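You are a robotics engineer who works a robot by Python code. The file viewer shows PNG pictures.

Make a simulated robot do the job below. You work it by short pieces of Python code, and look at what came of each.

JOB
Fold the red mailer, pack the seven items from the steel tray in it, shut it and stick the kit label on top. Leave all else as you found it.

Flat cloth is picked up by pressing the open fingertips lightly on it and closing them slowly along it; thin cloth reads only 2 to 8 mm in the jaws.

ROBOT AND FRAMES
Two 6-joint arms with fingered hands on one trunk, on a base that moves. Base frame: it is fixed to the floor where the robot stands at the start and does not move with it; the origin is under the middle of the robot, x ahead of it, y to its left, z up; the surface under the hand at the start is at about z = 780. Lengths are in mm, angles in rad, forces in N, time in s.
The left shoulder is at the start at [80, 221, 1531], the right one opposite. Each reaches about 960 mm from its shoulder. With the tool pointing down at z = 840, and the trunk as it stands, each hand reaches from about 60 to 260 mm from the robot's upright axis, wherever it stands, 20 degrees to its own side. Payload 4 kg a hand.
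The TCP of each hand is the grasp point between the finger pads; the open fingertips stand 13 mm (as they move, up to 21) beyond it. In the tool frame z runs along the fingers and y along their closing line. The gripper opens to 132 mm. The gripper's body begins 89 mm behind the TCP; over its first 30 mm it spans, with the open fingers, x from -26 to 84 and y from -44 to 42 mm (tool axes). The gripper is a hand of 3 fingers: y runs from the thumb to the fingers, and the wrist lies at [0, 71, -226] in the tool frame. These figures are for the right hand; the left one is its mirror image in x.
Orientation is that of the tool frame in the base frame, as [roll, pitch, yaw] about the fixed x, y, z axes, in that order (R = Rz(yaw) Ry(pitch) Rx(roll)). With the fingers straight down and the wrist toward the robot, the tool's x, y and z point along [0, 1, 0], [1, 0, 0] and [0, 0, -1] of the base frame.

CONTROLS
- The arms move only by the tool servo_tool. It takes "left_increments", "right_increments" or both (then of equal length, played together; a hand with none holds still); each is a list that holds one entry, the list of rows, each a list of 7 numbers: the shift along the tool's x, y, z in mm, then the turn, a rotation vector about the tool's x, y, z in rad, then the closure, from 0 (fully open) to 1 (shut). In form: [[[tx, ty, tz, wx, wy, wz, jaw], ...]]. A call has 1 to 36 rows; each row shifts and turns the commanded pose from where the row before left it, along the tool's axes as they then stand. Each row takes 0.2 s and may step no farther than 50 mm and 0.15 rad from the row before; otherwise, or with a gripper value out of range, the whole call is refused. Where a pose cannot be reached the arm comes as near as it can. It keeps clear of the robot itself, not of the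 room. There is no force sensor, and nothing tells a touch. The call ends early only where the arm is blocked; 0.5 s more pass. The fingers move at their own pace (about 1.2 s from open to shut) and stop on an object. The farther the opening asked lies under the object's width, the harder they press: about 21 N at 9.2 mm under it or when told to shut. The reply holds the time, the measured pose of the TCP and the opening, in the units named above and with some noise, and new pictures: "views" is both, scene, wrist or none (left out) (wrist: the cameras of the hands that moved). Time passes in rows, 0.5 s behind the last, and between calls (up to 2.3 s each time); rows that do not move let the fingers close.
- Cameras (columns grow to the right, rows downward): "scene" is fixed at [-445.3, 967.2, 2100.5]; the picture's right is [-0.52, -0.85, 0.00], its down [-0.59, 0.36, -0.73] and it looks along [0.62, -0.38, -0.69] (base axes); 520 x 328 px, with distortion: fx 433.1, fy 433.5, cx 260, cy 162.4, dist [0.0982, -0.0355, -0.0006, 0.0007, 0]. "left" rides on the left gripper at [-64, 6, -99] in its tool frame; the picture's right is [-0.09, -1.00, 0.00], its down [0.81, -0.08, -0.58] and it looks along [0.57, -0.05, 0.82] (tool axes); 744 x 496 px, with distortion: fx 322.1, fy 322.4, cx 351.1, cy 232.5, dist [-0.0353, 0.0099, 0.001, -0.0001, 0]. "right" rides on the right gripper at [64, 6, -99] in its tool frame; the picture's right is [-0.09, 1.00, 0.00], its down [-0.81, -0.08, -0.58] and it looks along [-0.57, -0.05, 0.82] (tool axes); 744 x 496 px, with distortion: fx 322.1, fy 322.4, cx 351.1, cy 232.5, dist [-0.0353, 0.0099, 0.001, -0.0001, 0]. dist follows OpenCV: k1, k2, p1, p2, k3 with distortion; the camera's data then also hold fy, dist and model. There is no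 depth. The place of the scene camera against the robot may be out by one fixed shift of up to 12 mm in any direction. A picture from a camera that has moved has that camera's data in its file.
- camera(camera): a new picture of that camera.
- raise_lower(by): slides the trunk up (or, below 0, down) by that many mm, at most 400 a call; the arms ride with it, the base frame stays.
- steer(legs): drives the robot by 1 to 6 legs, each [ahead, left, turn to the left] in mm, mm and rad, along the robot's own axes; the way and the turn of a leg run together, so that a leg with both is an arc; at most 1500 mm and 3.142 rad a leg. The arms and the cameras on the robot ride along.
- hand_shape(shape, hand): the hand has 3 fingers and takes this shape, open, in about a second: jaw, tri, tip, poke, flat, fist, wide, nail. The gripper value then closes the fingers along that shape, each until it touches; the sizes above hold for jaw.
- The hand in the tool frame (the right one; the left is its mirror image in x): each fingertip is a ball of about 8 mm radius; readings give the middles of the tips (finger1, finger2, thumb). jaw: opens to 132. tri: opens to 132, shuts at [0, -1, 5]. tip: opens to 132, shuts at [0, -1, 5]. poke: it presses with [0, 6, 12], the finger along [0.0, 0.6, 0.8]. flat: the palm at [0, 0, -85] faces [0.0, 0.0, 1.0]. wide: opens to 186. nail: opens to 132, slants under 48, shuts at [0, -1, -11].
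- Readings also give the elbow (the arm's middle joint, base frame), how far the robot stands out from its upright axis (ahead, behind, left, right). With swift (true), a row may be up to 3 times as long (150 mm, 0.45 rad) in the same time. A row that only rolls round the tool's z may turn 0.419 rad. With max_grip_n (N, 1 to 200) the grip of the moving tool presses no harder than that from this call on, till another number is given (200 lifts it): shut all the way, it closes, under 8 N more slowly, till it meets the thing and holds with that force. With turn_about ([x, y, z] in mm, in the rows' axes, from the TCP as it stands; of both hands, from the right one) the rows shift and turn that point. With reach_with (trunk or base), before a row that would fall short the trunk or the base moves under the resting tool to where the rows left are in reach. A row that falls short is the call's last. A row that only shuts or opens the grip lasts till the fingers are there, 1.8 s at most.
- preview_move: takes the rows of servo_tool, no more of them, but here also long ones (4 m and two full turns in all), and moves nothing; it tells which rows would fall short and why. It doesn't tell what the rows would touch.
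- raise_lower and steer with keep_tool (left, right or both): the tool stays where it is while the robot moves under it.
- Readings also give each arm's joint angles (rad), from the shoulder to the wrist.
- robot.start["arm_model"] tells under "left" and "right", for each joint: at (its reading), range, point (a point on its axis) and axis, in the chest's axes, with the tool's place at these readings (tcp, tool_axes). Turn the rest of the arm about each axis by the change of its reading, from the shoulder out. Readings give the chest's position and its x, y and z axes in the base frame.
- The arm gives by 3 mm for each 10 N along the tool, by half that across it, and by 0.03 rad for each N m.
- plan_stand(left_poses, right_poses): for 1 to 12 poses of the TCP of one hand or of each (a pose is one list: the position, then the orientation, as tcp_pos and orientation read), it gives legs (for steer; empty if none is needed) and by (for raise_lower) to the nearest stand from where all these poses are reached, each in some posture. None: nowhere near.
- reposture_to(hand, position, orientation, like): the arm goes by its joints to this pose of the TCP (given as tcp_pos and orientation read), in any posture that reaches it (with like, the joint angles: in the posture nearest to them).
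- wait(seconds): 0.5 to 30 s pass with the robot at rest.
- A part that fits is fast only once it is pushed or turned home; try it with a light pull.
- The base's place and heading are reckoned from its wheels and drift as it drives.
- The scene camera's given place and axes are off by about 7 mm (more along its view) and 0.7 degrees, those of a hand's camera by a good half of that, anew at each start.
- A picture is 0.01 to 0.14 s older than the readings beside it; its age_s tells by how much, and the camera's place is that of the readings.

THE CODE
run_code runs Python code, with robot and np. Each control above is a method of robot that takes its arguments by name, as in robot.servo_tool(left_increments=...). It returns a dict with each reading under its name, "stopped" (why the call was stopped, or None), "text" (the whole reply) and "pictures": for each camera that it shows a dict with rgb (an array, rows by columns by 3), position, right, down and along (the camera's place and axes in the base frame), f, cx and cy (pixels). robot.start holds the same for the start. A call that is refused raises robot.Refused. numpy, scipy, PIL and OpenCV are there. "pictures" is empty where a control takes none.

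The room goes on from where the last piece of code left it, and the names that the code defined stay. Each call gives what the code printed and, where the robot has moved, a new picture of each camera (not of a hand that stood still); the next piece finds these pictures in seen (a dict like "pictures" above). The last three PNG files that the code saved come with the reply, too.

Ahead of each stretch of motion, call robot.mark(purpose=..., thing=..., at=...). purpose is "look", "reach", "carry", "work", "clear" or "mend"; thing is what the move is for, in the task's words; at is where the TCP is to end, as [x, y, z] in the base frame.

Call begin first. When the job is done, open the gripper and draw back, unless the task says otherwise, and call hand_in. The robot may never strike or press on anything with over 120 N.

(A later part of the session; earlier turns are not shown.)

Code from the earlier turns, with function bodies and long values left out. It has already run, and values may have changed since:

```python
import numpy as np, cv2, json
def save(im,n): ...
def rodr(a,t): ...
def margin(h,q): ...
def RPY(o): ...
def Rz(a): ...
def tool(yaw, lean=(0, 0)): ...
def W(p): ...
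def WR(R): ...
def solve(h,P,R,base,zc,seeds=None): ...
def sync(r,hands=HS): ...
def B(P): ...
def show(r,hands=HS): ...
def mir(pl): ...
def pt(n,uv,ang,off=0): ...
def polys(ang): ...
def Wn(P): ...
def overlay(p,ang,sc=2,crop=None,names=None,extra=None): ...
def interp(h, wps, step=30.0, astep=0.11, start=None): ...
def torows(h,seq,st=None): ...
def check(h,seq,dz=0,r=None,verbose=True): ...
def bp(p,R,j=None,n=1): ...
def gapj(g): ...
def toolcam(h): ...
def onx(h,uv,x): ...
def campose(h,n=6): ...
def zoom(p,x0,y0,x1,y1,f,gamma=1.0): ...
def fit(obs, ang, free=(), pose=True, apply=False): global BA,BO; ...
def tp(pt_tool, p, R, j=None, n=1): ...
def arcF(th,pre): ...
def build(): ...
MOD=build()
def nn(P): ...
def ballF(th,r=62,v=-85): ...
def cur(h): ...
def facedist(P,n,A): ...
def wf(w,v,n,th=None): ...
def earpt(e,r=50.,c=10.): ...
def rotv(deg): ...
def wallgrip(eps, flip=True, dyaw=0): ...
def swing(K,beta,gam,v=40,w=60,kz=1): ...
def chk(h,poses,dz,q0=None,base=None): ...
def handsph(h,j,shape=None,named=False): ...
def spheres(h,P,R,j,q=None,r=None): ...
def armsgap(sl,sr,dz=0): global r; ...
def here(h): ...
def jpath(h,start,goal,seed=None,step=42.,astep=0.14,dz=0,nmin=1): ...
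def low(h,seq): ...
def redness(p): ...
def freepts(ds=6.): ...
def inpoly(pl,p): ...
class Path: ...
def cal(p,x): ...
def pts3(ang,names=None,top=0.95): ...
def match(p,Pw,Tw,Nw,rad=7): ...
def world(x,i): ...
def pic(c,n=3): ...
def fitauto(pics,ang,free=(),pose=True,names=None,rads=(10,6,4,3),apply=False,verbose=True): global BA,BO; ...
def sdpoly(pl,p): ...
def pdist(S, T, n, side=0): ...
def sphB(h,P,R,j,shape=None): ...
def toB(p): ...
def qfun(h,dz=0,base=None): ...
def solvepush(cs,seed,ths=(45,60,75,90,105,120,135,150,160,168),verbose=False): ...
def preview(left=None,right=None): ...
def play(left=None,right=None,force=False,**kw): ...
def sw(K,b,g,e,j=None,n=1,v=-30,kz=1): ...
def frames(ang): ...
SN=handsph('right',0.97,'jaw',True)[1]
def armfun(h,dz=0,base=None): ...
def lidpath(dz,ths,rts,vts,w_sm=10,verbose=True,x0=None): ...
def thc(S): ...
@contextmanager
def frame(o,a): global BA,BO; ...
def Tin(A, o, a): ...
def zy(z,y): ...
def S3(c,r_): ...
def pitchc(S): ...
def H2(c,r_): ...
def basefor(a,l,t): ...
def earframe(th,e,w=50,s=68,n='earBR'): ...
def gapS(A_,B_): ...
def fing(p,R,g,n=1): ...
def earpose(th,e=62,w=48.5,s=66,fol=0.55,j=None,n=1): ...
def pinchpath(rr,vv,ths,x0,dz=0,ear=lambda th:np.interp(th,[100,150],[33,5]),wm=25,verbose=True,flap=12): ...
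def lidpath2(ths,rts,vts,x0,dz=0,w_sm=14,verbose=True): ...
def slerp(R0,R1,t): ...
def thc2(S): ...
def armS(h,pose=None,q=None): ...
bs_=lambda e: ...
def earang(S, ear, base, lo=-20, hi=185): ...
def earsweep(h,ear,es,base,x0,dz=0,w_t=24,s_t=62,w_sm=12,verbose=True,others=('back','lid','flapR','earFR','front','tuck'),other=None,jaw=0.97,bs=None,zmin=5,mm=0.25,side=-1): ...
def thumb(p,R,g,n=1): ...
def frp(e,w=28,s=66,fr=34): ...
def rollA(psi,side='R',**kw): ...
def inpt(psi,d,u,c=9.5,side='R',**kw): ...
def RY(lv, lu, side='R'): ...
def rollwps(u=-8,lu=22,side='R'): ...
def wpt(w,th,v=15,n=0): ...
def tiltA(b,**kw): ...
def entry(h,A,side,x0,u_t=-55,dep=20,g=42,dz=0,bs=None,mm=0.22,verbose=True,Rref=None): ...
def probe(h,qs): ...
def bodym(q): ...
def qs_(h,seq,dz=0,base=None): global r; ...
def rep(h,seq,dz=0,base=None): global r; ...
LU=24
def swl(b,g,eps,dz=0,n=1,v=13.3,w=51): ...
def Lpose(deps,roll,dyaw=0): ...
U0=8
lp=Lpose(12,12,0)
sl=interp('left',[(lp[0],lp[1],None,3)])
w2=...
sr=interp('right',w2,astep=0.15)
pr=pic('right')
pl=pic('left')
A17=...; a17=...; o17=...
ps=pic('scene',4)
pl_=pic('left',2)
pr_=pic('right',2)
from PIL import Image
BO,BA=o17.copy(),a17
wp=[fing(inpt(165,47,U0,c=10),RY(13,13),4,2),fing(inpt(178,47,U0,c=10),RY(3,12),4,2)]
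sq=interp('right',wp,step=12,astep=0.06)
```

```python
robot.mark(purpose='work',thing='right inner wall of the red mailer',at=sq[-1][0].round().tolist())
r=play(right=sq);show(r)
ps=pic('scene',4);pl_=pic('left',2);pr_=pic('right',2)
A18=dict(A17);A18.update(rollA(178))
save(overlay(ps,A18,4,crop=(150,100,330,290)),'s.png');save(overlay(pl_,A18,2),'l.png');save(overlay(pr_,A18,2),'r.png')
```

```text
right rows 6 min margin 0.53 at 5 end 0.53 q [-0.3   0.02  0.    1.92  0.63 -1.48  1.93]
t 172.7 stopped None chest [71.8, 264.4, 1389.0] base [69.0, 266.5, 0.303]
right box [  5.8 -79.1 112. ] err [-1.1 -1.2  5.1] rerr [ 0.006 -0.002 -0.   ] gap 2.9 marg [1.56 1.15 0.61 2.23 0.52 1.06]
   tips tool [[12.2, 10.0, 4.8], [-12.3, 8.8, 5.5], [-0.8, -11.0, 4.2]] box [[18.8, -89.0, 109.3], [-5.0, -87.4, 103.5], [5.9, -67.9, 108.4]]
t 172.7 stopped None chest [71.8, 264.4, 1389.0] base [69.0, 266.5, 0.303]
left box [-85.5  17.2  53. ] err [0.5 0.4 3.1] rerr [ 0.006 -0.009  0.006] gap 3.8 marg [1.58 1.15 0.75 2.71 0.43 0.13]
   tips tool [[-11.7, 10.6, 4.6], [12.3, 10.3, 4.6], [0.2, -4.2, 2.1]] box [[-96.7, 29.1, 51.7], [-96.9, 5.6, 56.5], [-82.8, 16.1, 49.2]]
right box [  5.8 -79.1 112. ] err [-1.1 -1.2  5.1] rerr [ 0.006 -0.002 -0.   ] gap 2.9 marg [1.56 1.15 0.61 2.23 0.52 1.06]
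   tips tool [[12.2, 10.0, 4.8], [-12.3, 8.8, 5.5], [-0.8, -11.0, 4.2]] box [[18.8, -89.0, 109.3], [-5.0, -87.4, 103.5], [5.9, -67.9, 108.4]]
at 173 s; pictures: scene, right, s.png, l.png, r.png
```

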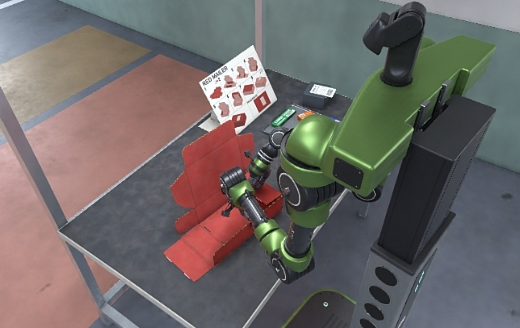

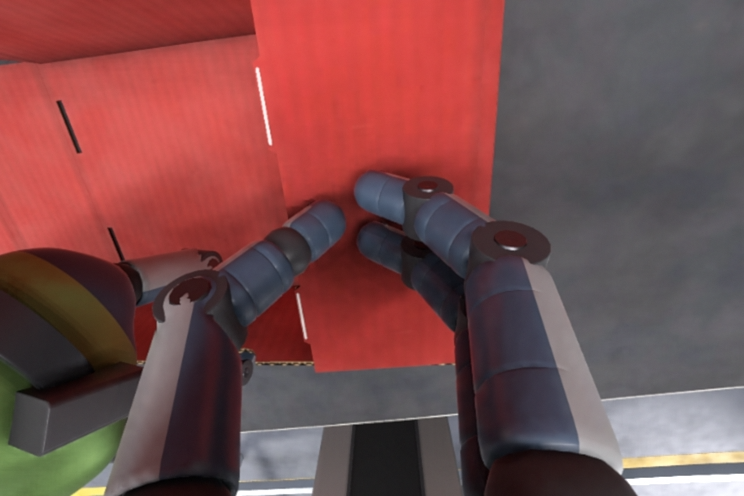

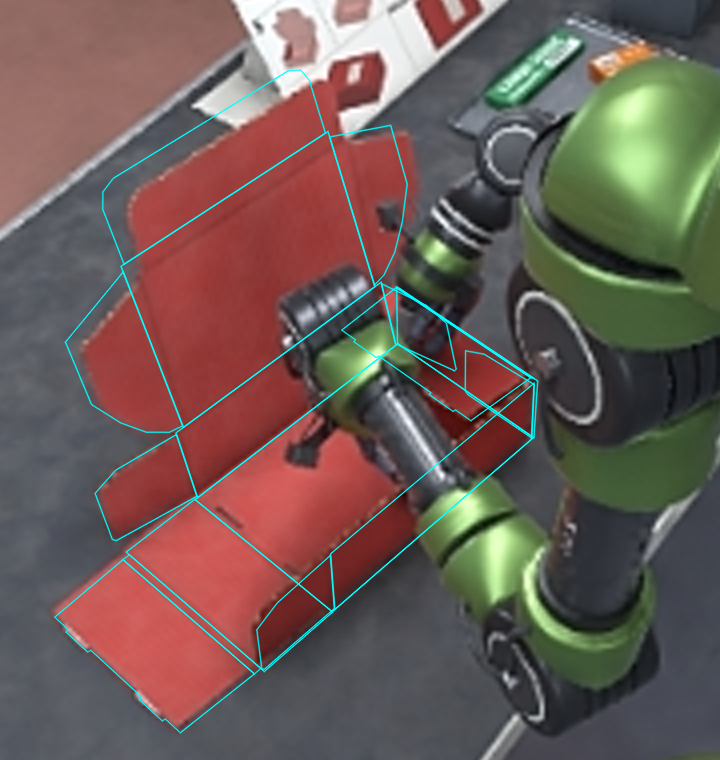

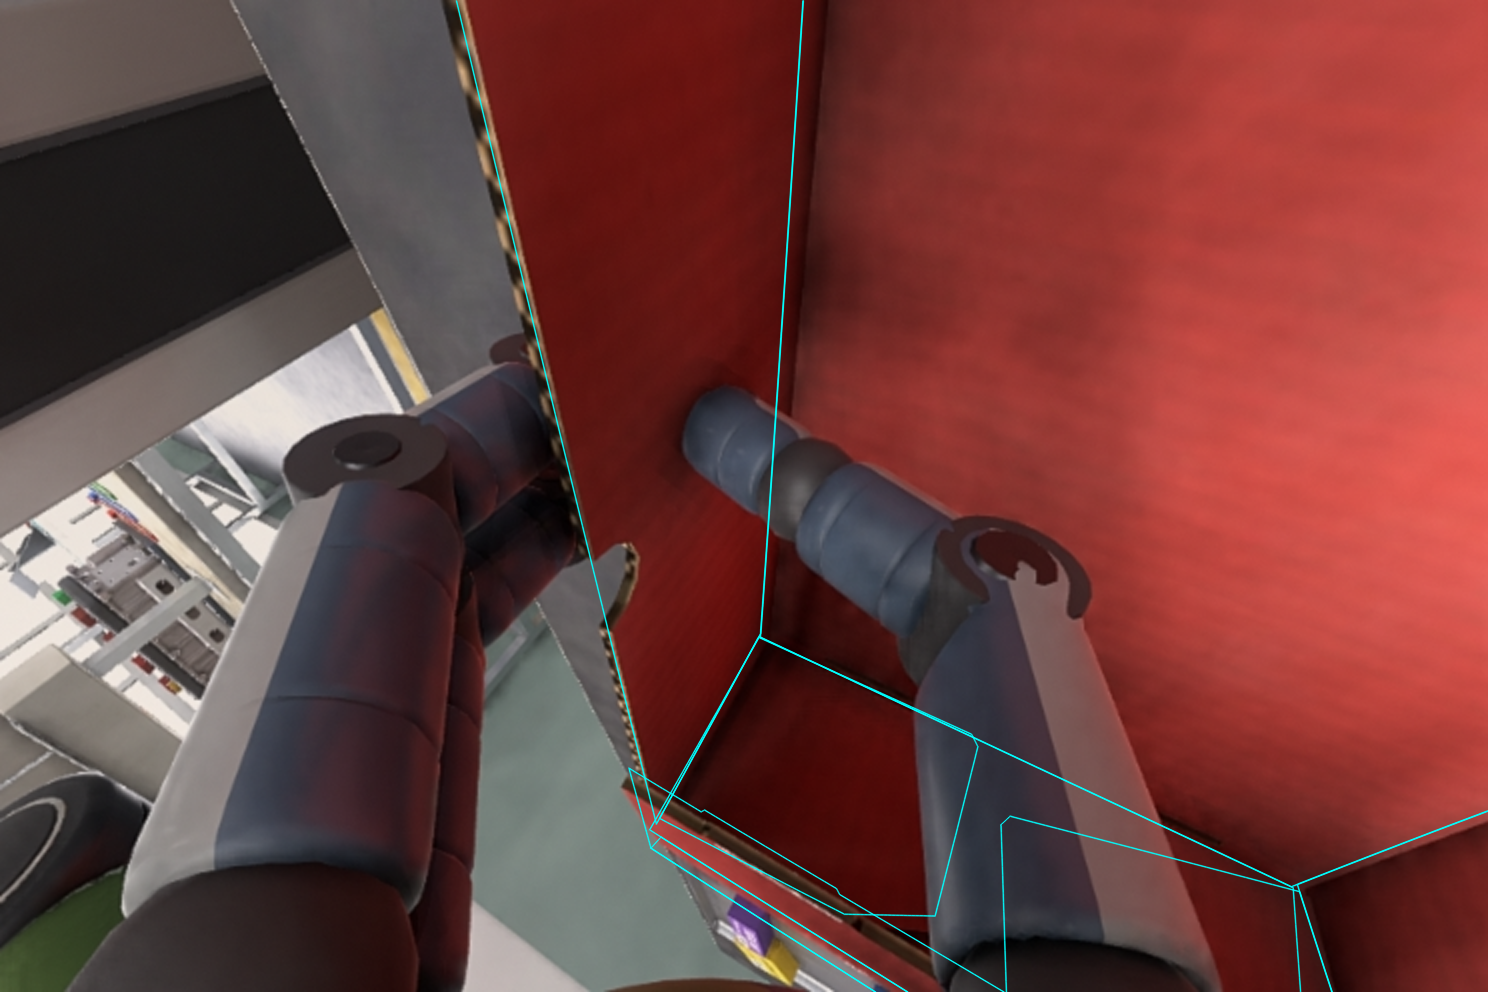

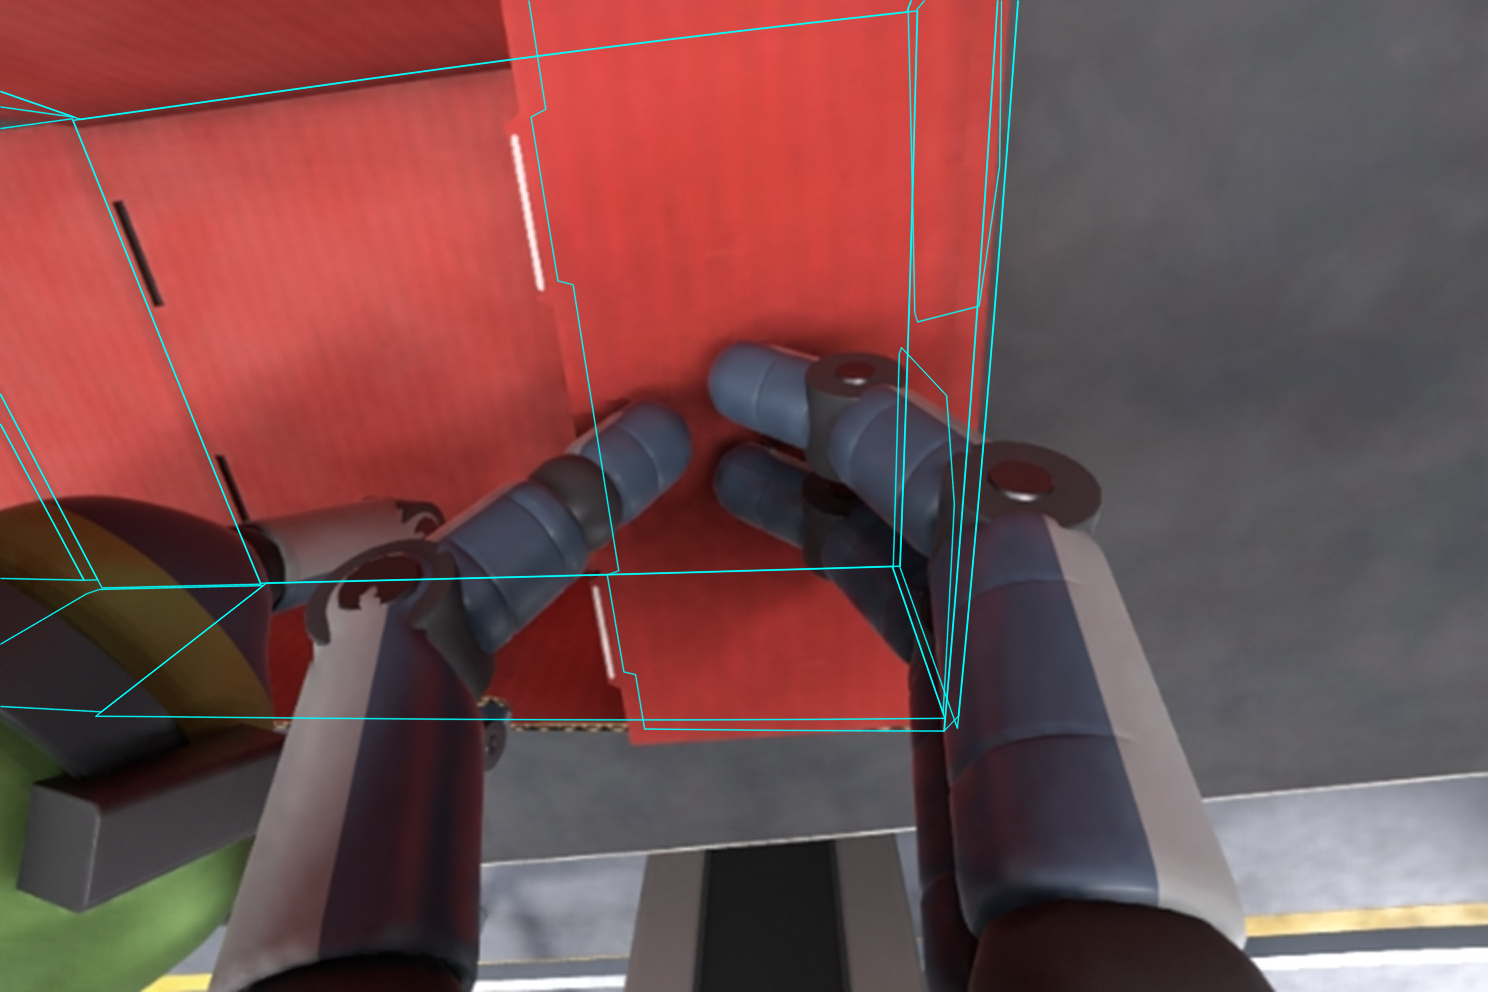

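```python
for n in ['inR','stripR','outR','front','back']: print(n,MOD[n][1],np.array(MOD[n][3]).round(1).tolist())
A18=dict(A17);A18.update({'back':82,'stripR':45,'inR':37,'outR':90})
A18=fitauto([ps,pl_,pr_],A18,free=('back','lid','front','outR','stripR','inR'),rads=(14,10,6,4,3))
save(overlay(ps,A18,4,crop=(150,100,330,290)),'s.png');save(overlay(pl_,A18,4,crop=(260,330,560,496)),'l.png');save(overlay(pr_,A18,4,crop=(200,250,520,420)),'r.png')
```

```text
inR (0, -230.5) [[-89.0, -230.5], [89.0, -230.5], [85.0, -311.5], [66.0, -311.5], [65.0, -314.5], [35.0, -314.5], [34.0, -311.5], [-34.0, -311.5], [-35.0, -314.5], [-65.0, -314.5], [-66.0, -311.5], [-85.0, -311.5]]
stripR (0, -223.0) [[-89.0, -223.0], [89.0, -223.0], [89.0, -230.5], [-89.0, -230.5]]
outR (0, -139.5) [[-93.5, -139.5], [93.5, -139.5], [93.5, -223.0], [-93.5, -223.0]]
front (-93.0, 0) [[-93.0, -136.5], [-93.0, 136.5], [-174.5, 136.5], [-174.5, -136.5]]
back (93.0, 0) [[93.0, -136.5], [93.0, 136.5], [174.5, 136.5], [174.5, -136.5]]
fit BO [515.1 455.2 780. ] BA 0.2640 {'back': 76.5, 'lid': 2.8, 'front': 91.0, 'outR': 90.6, 'stripR': 67.8, 'inR': 13.6} n [237, 47, 36] med 0.29
at 173 s; pictures: s.png, l.png, r.png
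```

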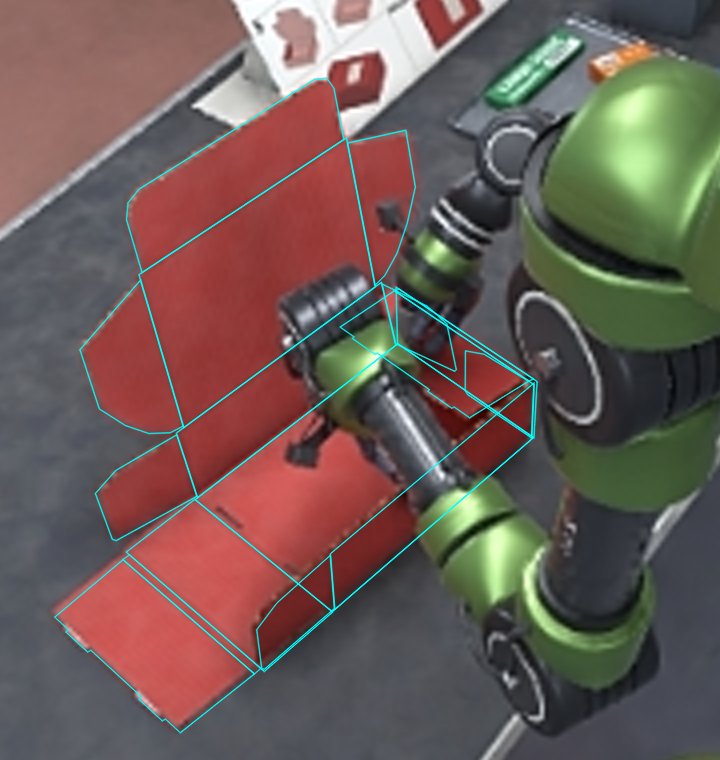

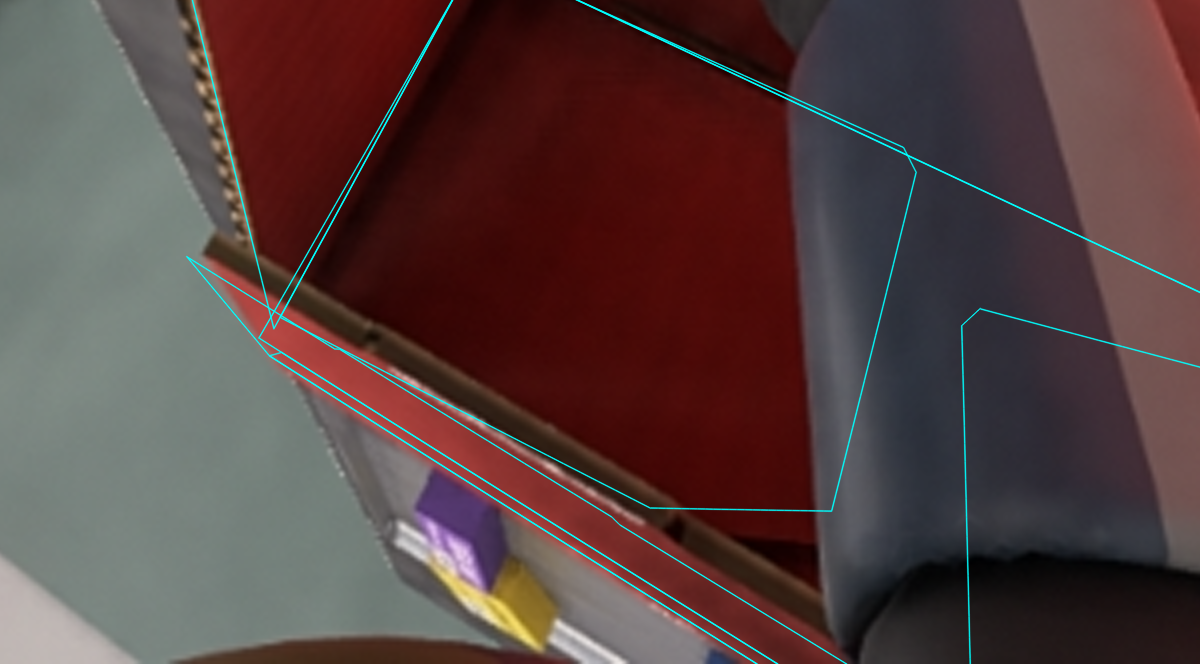

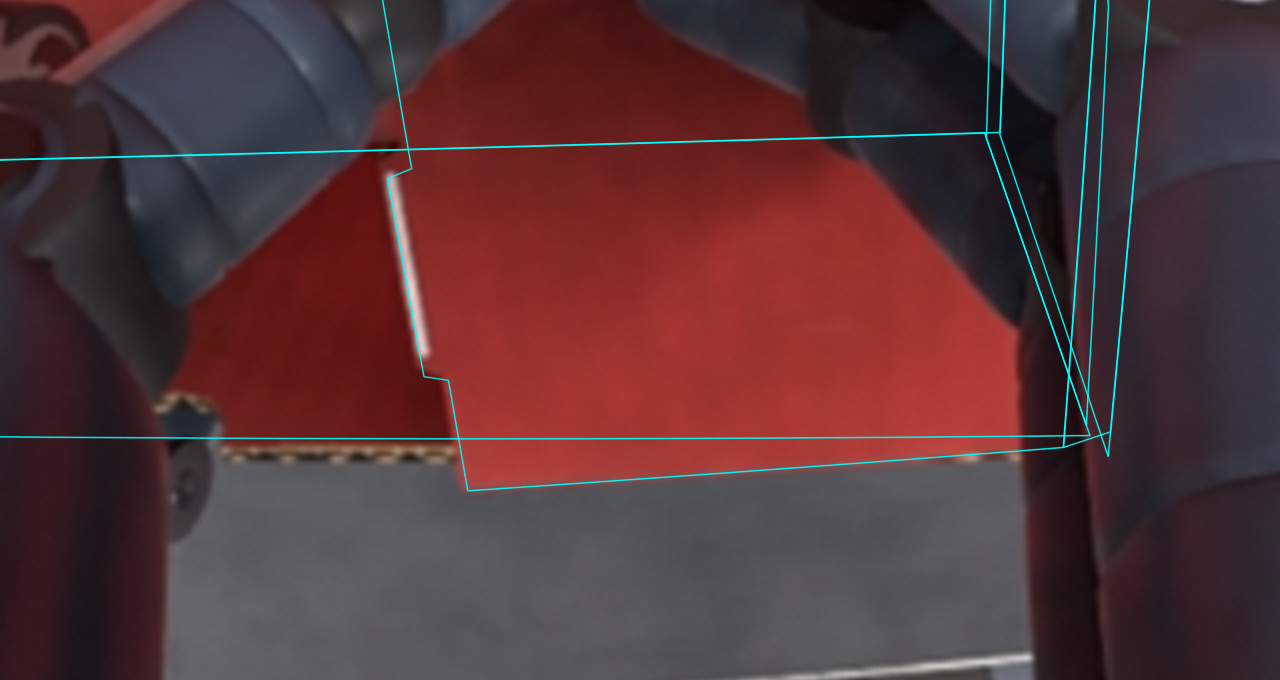

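```python
BO,BA=np.array([515.1,455.6,780.]),0.2665
plan=[(183,-9,8),(184,-11,38),(186,-10,68),(196,2,66),(212,4,58),(230,3,47),(247,1,32),(260,0,20),(270,0,6)]
def fb(w):
    P=B(w[0]);R=Rz(-BA)@w[1];g=(1-w[2])*132
    return [(P+R@np.array(t)).round(1).tolist() for t in((12,8+g/2,5),(-12,8+g/2,5),(0,-8.5-g/2,4))]
wps=[thumb(inpt(psi,66,U0),RY(lv,12),g,2) for psi,lv,g in plan]
for p,w in zip(plan,wps): print(p,B(w[0]).round(1),fb(w))
sq=interp('right',wps,step=12,astep=0.08);rep('right',sq)
print(SN)
```

```text
(183, -9, 8) [  7.2 -79.4 101.5] [[19.9, -91.6, 101.0], [-3.5, -92.4, 96.1], [8.0, -67.7, 95.7]]
(184, -11, 38) [  7.2 -93.8 103.6] [[19.9, -120.7, 106.4], [-3.5, -121.7, 101.5], [8.0, -67.5, 94.5]]
(186, -10, 68) [   7.2 -108.5  103.3] [[19.9, -150.2, 108.2], [-3.5, -151.1, 103.3], [8.0, -67.3, 92.1]]
(196, 2, 66) [   7.2 -109.1   82.4] [[19.9, -150.0, 78.6], [-3.5, -149.8, 73.6], [8.0, -67.4, 80.0]]
(212, 4, 58) [   7.2 -109.6   62.5] [[19.9, -146.4, 57.5], [-3.5, -146.0, 52.6], [8.0, -71.9, 61.2]]
(230, 3, 47) [   7.2 -114.9   44.8] [[19.9, -146.2, 40.8], [-3.5, -146.0, 35.8], [8.0, -82.8, 42.6]]
(247, 1, 32) [   7.2 -122.2   32.4] [[19.9, -146.1, 29.6], [-3.5, -146.0, 24.6], [8.0, -97.6, 29.0]]
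(260, 0, 20) [   7.2 -129.7   25.7] [[19.9, -147.7, 23.3], [-3.5, -147.7, 18.3], [8.0, -111.2, 21.8]]
(270, 0, 6) [   7.2 -134.    22.4] [[19.9, -145.0, 20.0], [-3.5, -145.0, 15.0], [8.0, -122.5, 18.5]]
right 20 rows; margin 0.42 (row 6, joint 4) body 1.05 (row 19) low 5
['f100', 'f101', 'f110', 'f111', 'f112', 'f120', 'f121', 'f122', 'f123', 'f200', 'f201', 'f210', 'f211', 'f212', 'f220', 'f221', 'f222', 'f223', 'th00', 'th01', 'th10', 'th11', 'th12', 'th20', 'th21', 'th22', 'th23', 'body', 'body', 'body', 'body', 'body', 'cam', 'cam']
at 173 s; pictures: none, as the robot has not moved
```

```python
plan=[(183,-9,8),(184,-11,38),(186,-10,69),(196,2,67),(210,4,61)]
wps=[thumb(inpt(psi,66,U0),RY(lv,12),g,n) for (psi,lv,g),n in zip(plan,(2,2,3,3,2))]
sq=interp('right',wps,step=12,astep=0.08);rep('right',sq)
robot.mark(purpose='work',thing='right inner wall of the red mailer',at=sq[-1][0].round().tolist())
r=play(right=sq);show(r)
ps=pic('scene',4);pl_=pic('left',2);pr_=pic('right',2)
A19=dict(A18);A19.update({'stripR':85,'inR':30,'back':83,'lid':-3})
A19=fitauto([ps,pl_,pr_],A19,free=('back','lid','front','outR','stripR','inR'),rads=(14,10,6,4,3))
save(overlay(ps,A19,4,crop=(150,100,330,290)),'s.png');save(overlay(pl_,A19,2),'l.png');save(overlay(pr_,A19,2),'r.png')
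```

```text
right 13 rows; margin 0.42 (row 7, joint 4) body 1.06 (row 12) low 38
right rows 13 min margin 0.42 at 7 end 0.58 q [-0.21 -0.04  0.    1.85  0.69 -1.43  1.79]
t 176.0 stopped None chest [71.7, 264.4, 1389.1] base [69.0, 266.5, 0.303]
right box [   6.1 -111.1   68.3] err [-1.1 -0.8  3.6] rerr [ 0.015 -0.     0.004] gap 60.5 marg [1.67 1.1  0.68 2.15 0.57 1.22]
   tips tool [[11.7, 35.5, 5.1], [-12.1, 34.9, 4.7], [0.6, -43.0, 4.2]] box [[18.7, -146.2, 62.8], [-4.6, -145.3, 58.2], [7.4, -67.9, 68.0]]
t 176.0 stopped None chest [71.7, 264.4, 1389.1] base [69.0, 266.5, 0.303]
left box [-85.2  17.5  53. ] err [0.6 0.4 3.1] rerr [ 0.005 -0.009  0.007] gap 3.8 marg [1.58 1.15 0.76 2.71 0.43 0.13]
   tips tool [[-11.7, 10.6, 4.6], [12.3, 10.3, 4.6], [-0.1, -5.0, 2.1]] box [[-96.5, 29.3, 51.7], [-96.6, 5.8, 56.5], [-81.9, 16.6, 48.8]]
right box [   6.1 -111.1   68.3] err [-1.1 -0.8  3.6] rerr [ 0.015 -0.     0.004] gap 60.5 marg [1.67 1.1  0.68 2.15 0.57 1.22]
   tips tool [[11.7, 35.5, 5.1], [-12.1, 34.9, 4.7], [0.6, -43.0, 4.2]] box [[18.7, -146.2, 62.8], [-4.6, -145.3, 58.2], [7.4, -67.9, 68.0]]
fit BO [517.1 456.3 780. ] BA 0.2645 {'back': 90.4, 'lid': -0.2, 'front': 89.7, 'outR': 93.6, 'stripR': 15.2, 'inR': 96.6} n [233, 44, 19] med 0.34
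at 176 s; pictures: scene, right, s.png, l.png, r.png
```

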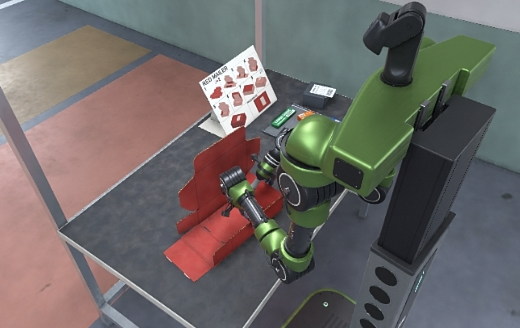

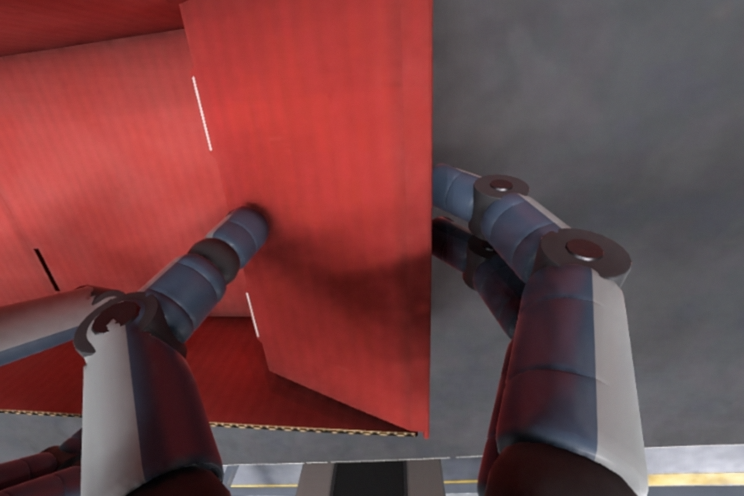

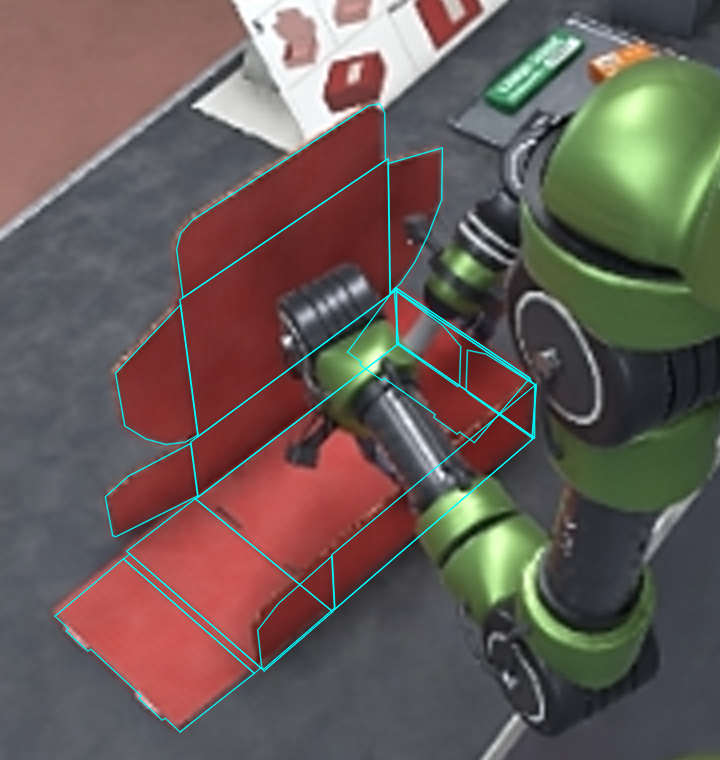

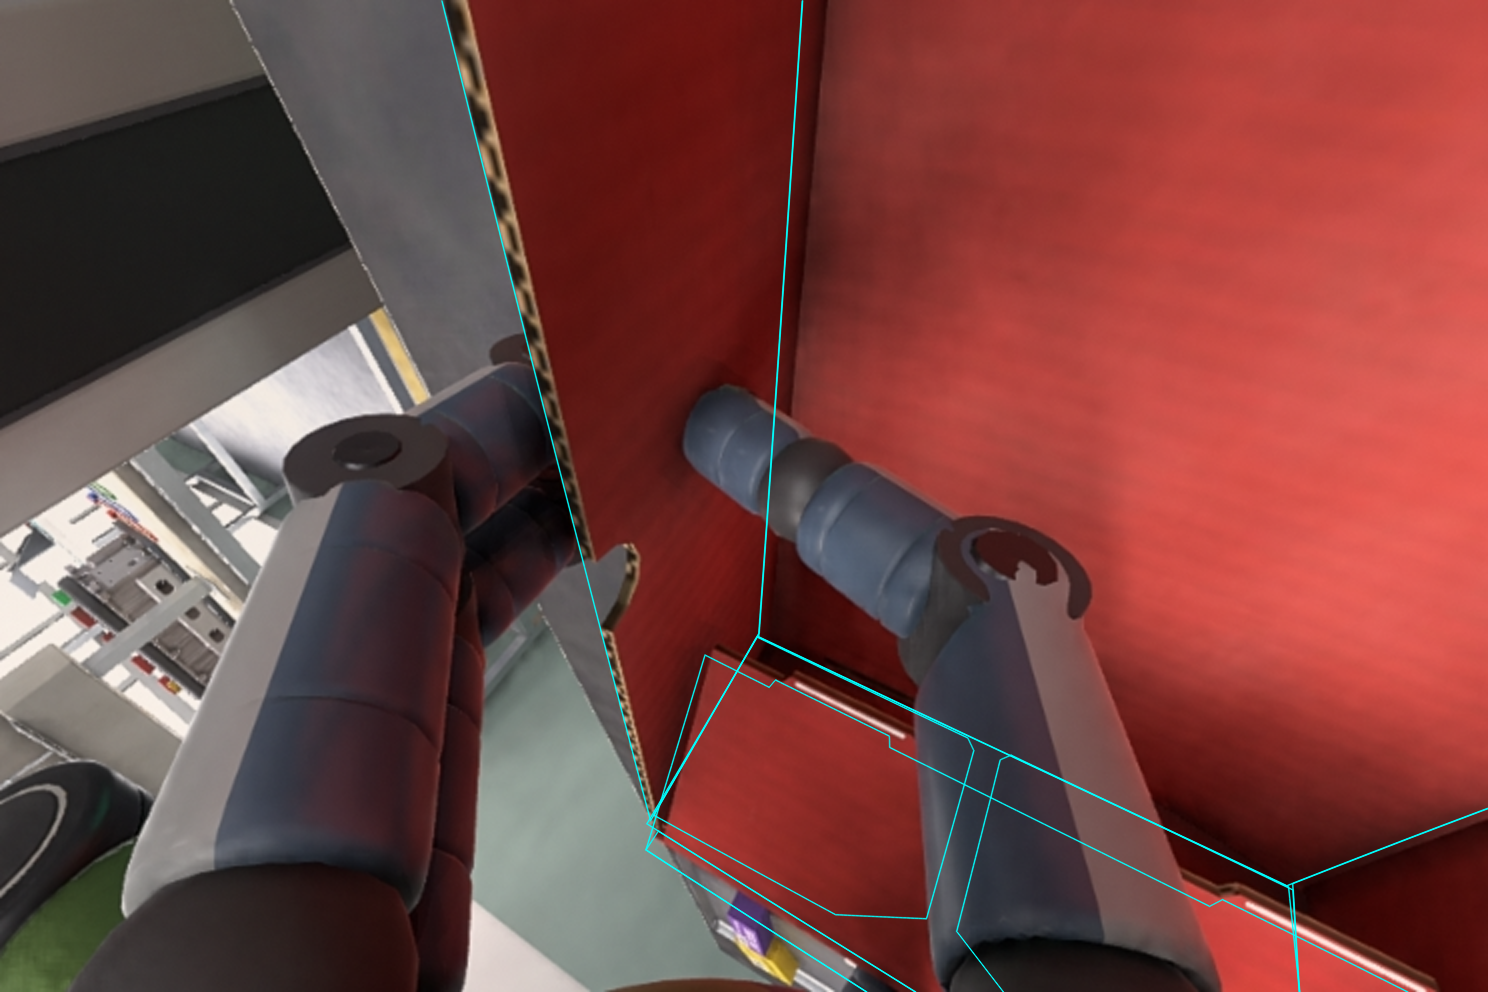

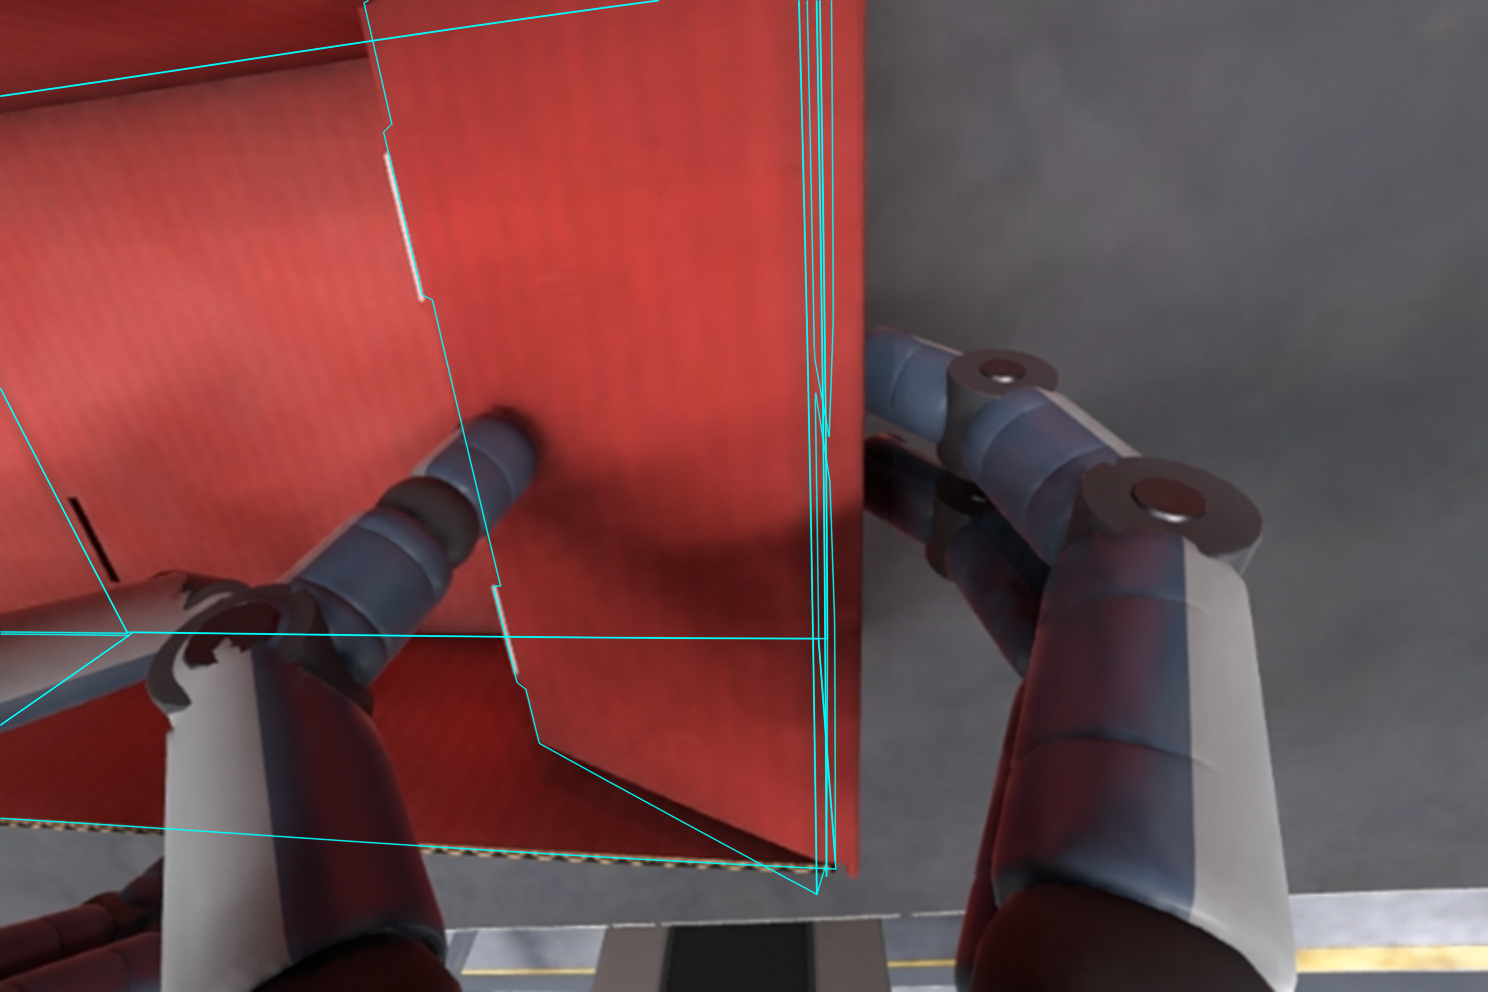

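```python
plan=[(228,3,49,66),(246,1,33,64),(259,0,20,62),(270,0,4,60)]
wps=[thumb(inpt(psi,d,U0),RY(lv,12),g,2) for (psi,lv,g,d) in plan]
wps[-1]=bp(B(wps[-1][0])+[0,-1.5,0],RY(0,12),gapj(4),2)
wps.append((wps[-1][0],wps[-1][1],1.0,1))
for w in wps: print(B(w[0]).round(1),fb(w))
sq=interp('right',wps,step=12,astep=0.08);rep('right',sq)
robot.mark(purpose='work',thing='right inner wall of the red mailer',at=sq[-1][0].round().tolist())
r=play(right=sq);show(r);print(r['text'][:600])
ps=pic('scene',4);pl_=pic('left',2);pr_=pic('right',2)
A20=dict(A19);A20.update({'outR':90,'stripR':90,'inR':90,'back':90,'lid':0})
save(overlay(ps,A20,4,crop=(150,100,330,290)),'s.png');save(cv2.resize(pl_['rgb'],None,fx=2,fy=2,interpolation=cv2.INTER_CUBIC),'l.png');save(cv2.resize(pr_['rgb'],None,fx=2,fy=2,interpolation=cv2.INTER_CUBIC),'r.png')
```

```text
[   7.2 -114.4   46.7] [[19.9, -146.8, 42.6], [-3.5, -146.5, 37.6], [8.0, -81.3, 44.5]]
[   7.2 -122.5   34.9] [[19.9, -147.0, 32.1], [-3.5, -146.9, 27.1], [8.0, -97.5, 31.5]]
[   7.2 -129.4   30.1] [[19.9, -147.4, 27.7], [-3.5, -147.4, 22.7], [8.0, -110.9, 26.2]]
[   7.2 -134.5   28.4] [[19.9, -144.5, 26.0], [-3.5, -144.5, 21.0], [8.0, -124.0, 24.5]]
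[   7.2 -134.5   28.4] [[19.9, -142.5, 26.0], [-3.5, -142.5, 21.0], [8.0, -126.0, 24.5]]
right 9 rows; margin 0.60 (row 0, joint 4) body 1.05 (row 7) low 10
right rows 9 min margin 0.60 at 0 end 0.61 q [-0.19 -0.05  0.    1.77  0.65 -1.39  1.71]
t 179.7 stopped None chest [72.4, 265.2, 1389.5] base [69.0, 266.4, 0.303]
right box [   4.9 -134.6   32.2] err [-2.3 -0.1  3.8] rerr [ 0.011 -0.003  0.001] gap 28.4 marg [1.68 1.08 0.76 2.21 0.61 1.29]
   tips tool [[12.3, 12.8, 3.2], [-11.9, 11.9, 3.3], [0.6, -23.8, 3.0]] box [[17.6, -147.4, 31.6], [-6.0, -146.5, 26.3], [6.1, -110.8, 29.6]]
t 179.7 stopped None chest [72.4, 265.2, 1389.5] base [69.0, 266.4, 0.303]
left box [-84.8  16.3  53.3] err [ 1.  -0.7  3.4] rerr [ 0.003 -0.01   0.005] gap 3.8 marg [1.58 1.15 0.75 2.7  0.43 0.13]
   tips tool [[-11.7, 10.6, 4.6], [11.6, 10.0, 4.0], [-0.1, -5.0, 2.1]] box [[-96.1, 28.2, 52.0], [-95.7, 5.5, 57.1], [-81.5, 15.4, 49.1]]
right box [   4.9 -134.6   32.2] err [-2.3 -0.1  3.8] rerr [ 0.011 -0.003  0.001] gap 28.4 marg [1.68 1.08 0.76 2.21 0.61 1.29]
   tips tool [[12.3, 12.8, 3.2], [-11.9, 11.9, 3.3], [0.6, -23.8, 3.0]] box [[17.6, -147.4, 31.6], [-6.0, -146.5, 26.3], [6.1, -110.8, 29.6]]
time_s: 179.7
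left_tcp_pos: [429.0, 449.0, 833.3]
left_orientation: [2.633, -0.212, -1.323]
left_finger_gap: 3.8
left_shape: jaw
left_fingertips: [[-11.7, 10.6, 4.6], [11.6, 10.0, 4.0], [-0.1, -5.0, 2.1]]
left_joint angles: [-0.284, 0.003, 0.0, 1.812, 0.159, -1.578, -2.873]
left_elbow: [123.8, 498.2, 1016.7]
right_tcp_pos: [555.3, 327.0, 812.2]
right_orientation: [-3.132, -0.215, 0.265]
right_finger_gap: 28.4
right_shape: jaw
right_fingertips: [[12.3, 12.8, 3.2], [-11.9, 11.9, 3.3], [0.6, -23.8, 3.0]]
right_joint angles: [-0.185, -0.07, 0.0, 1.806, 0.653, -1.395, 1.712]
right_elbow: [223.9, 84
at 181 s; pictures: scene, right, s.png, l.png, r.png
```

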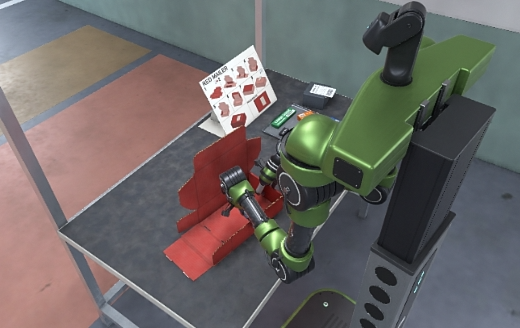

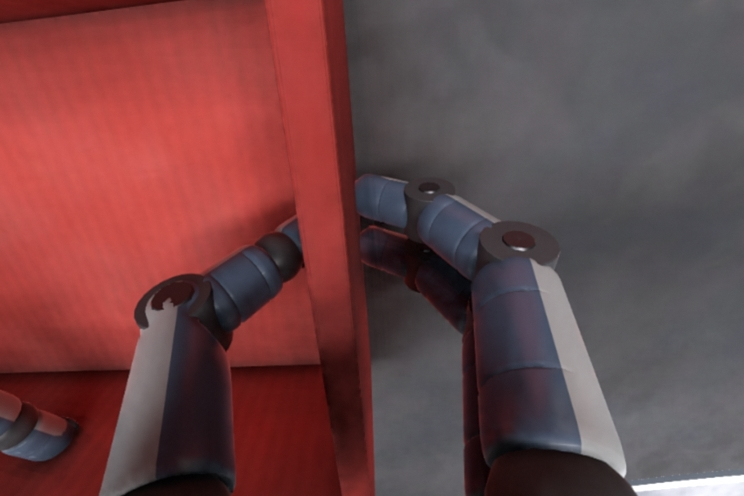

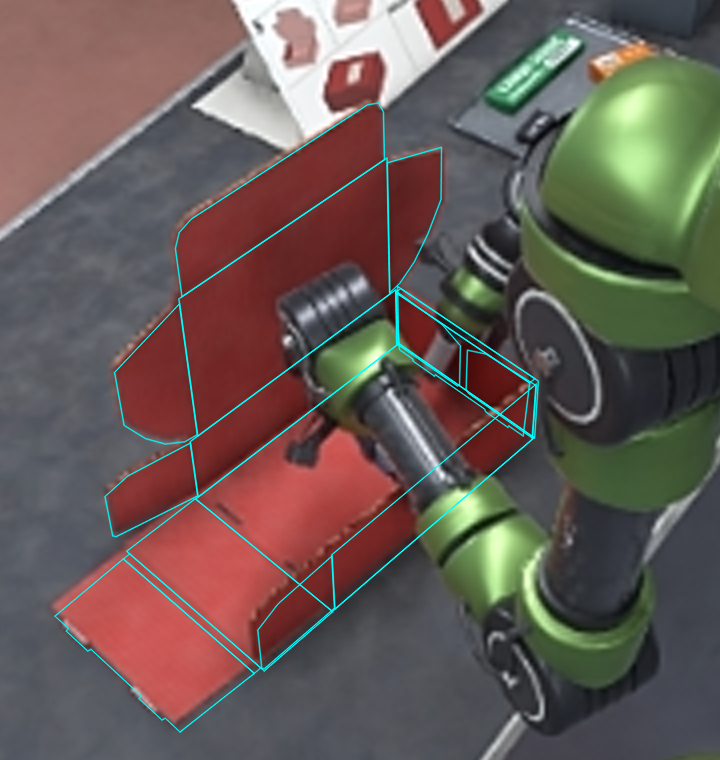

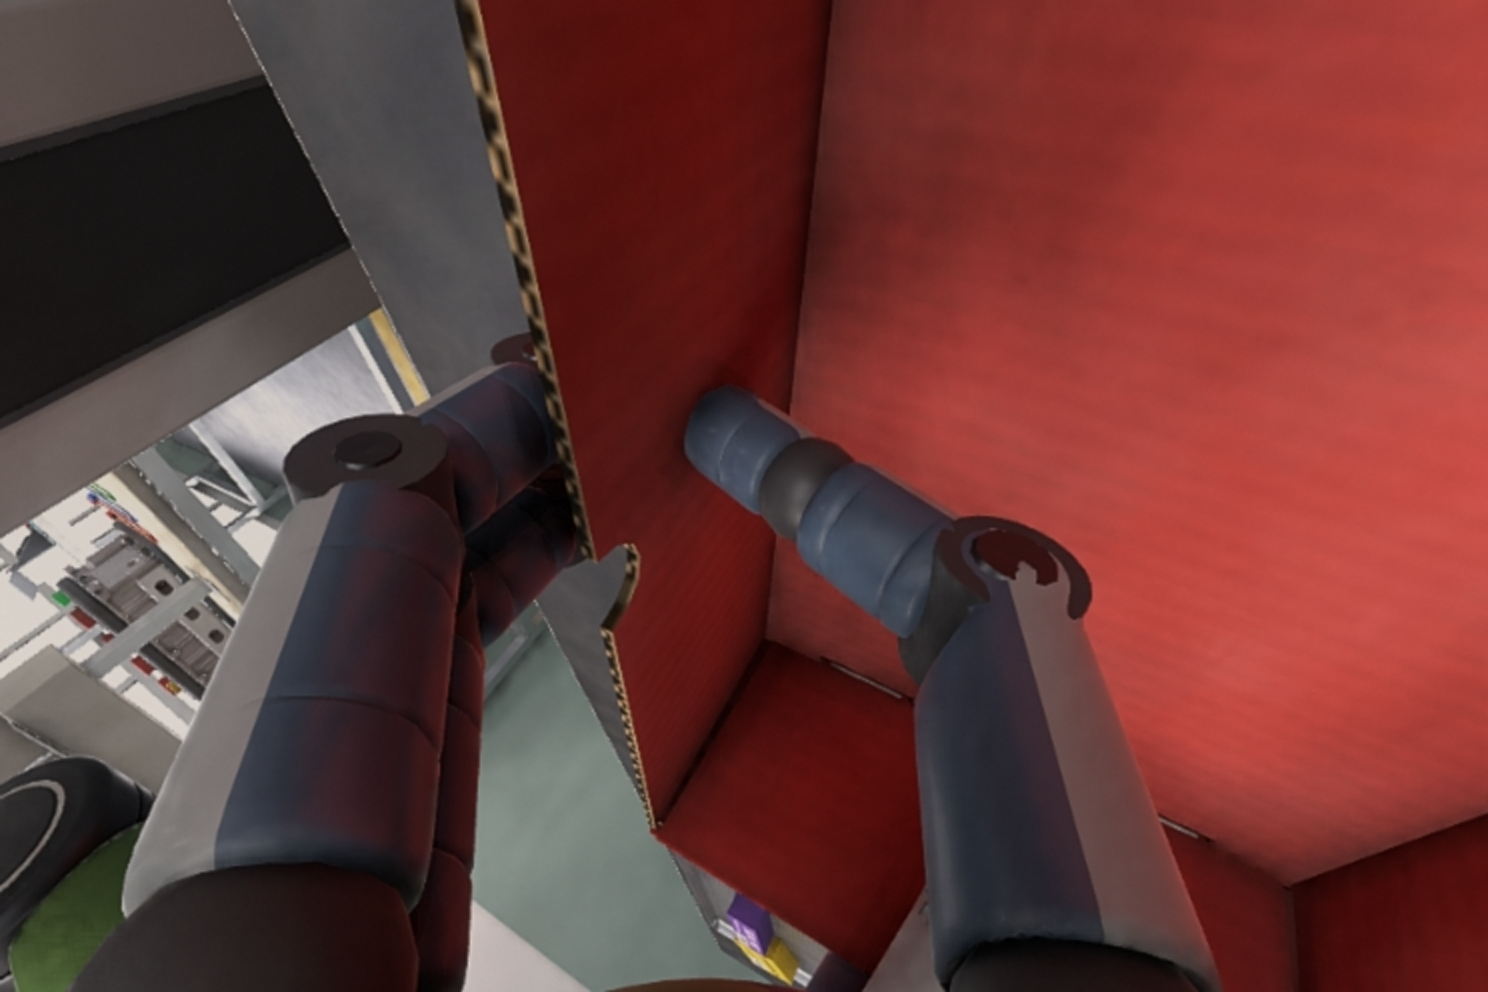

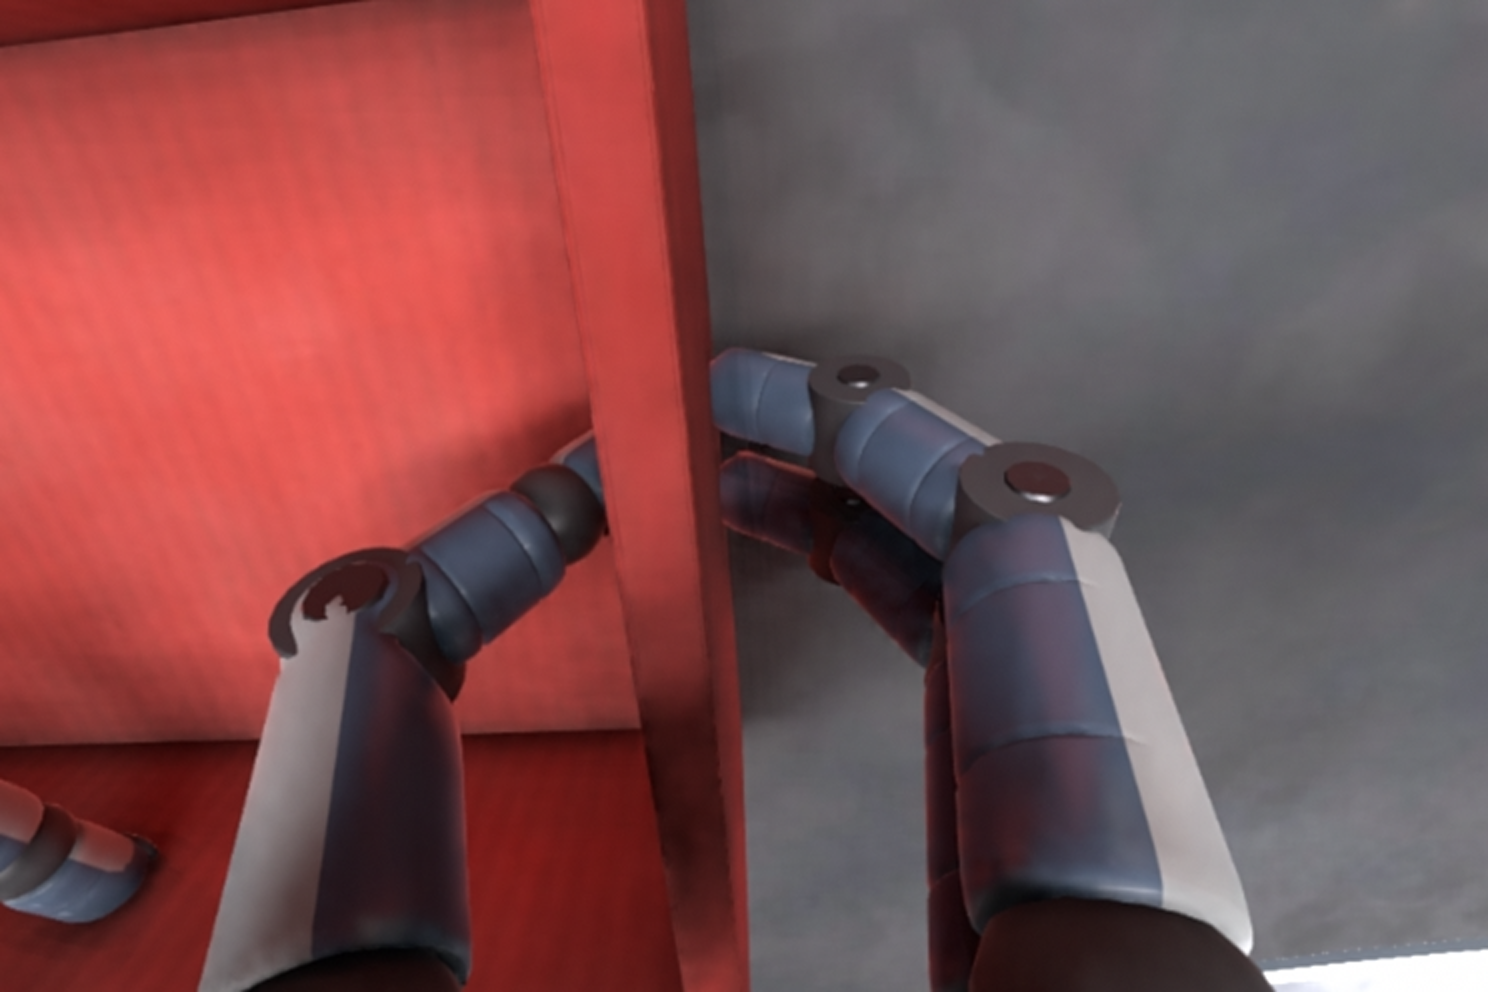

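```python
rr=robot.camera(camera='left');print(rr['text'][:1500])
pl_=pic('left',6)
def crop(p,c,sc): 
    im=p['rgb'][c[1]:c[3],c[0]:c[2]];return cv2.resize(im,None,fx=sc,fy=sc,interpolation=cv2.INTER_CUBIC)
save(np.vstack([crop(pl_,(370,305,480,375),10),crop(pl_,(560,385,670,455),10)]),'l.png')
```

```text
taken
at 181 s; pictures: l.png
```

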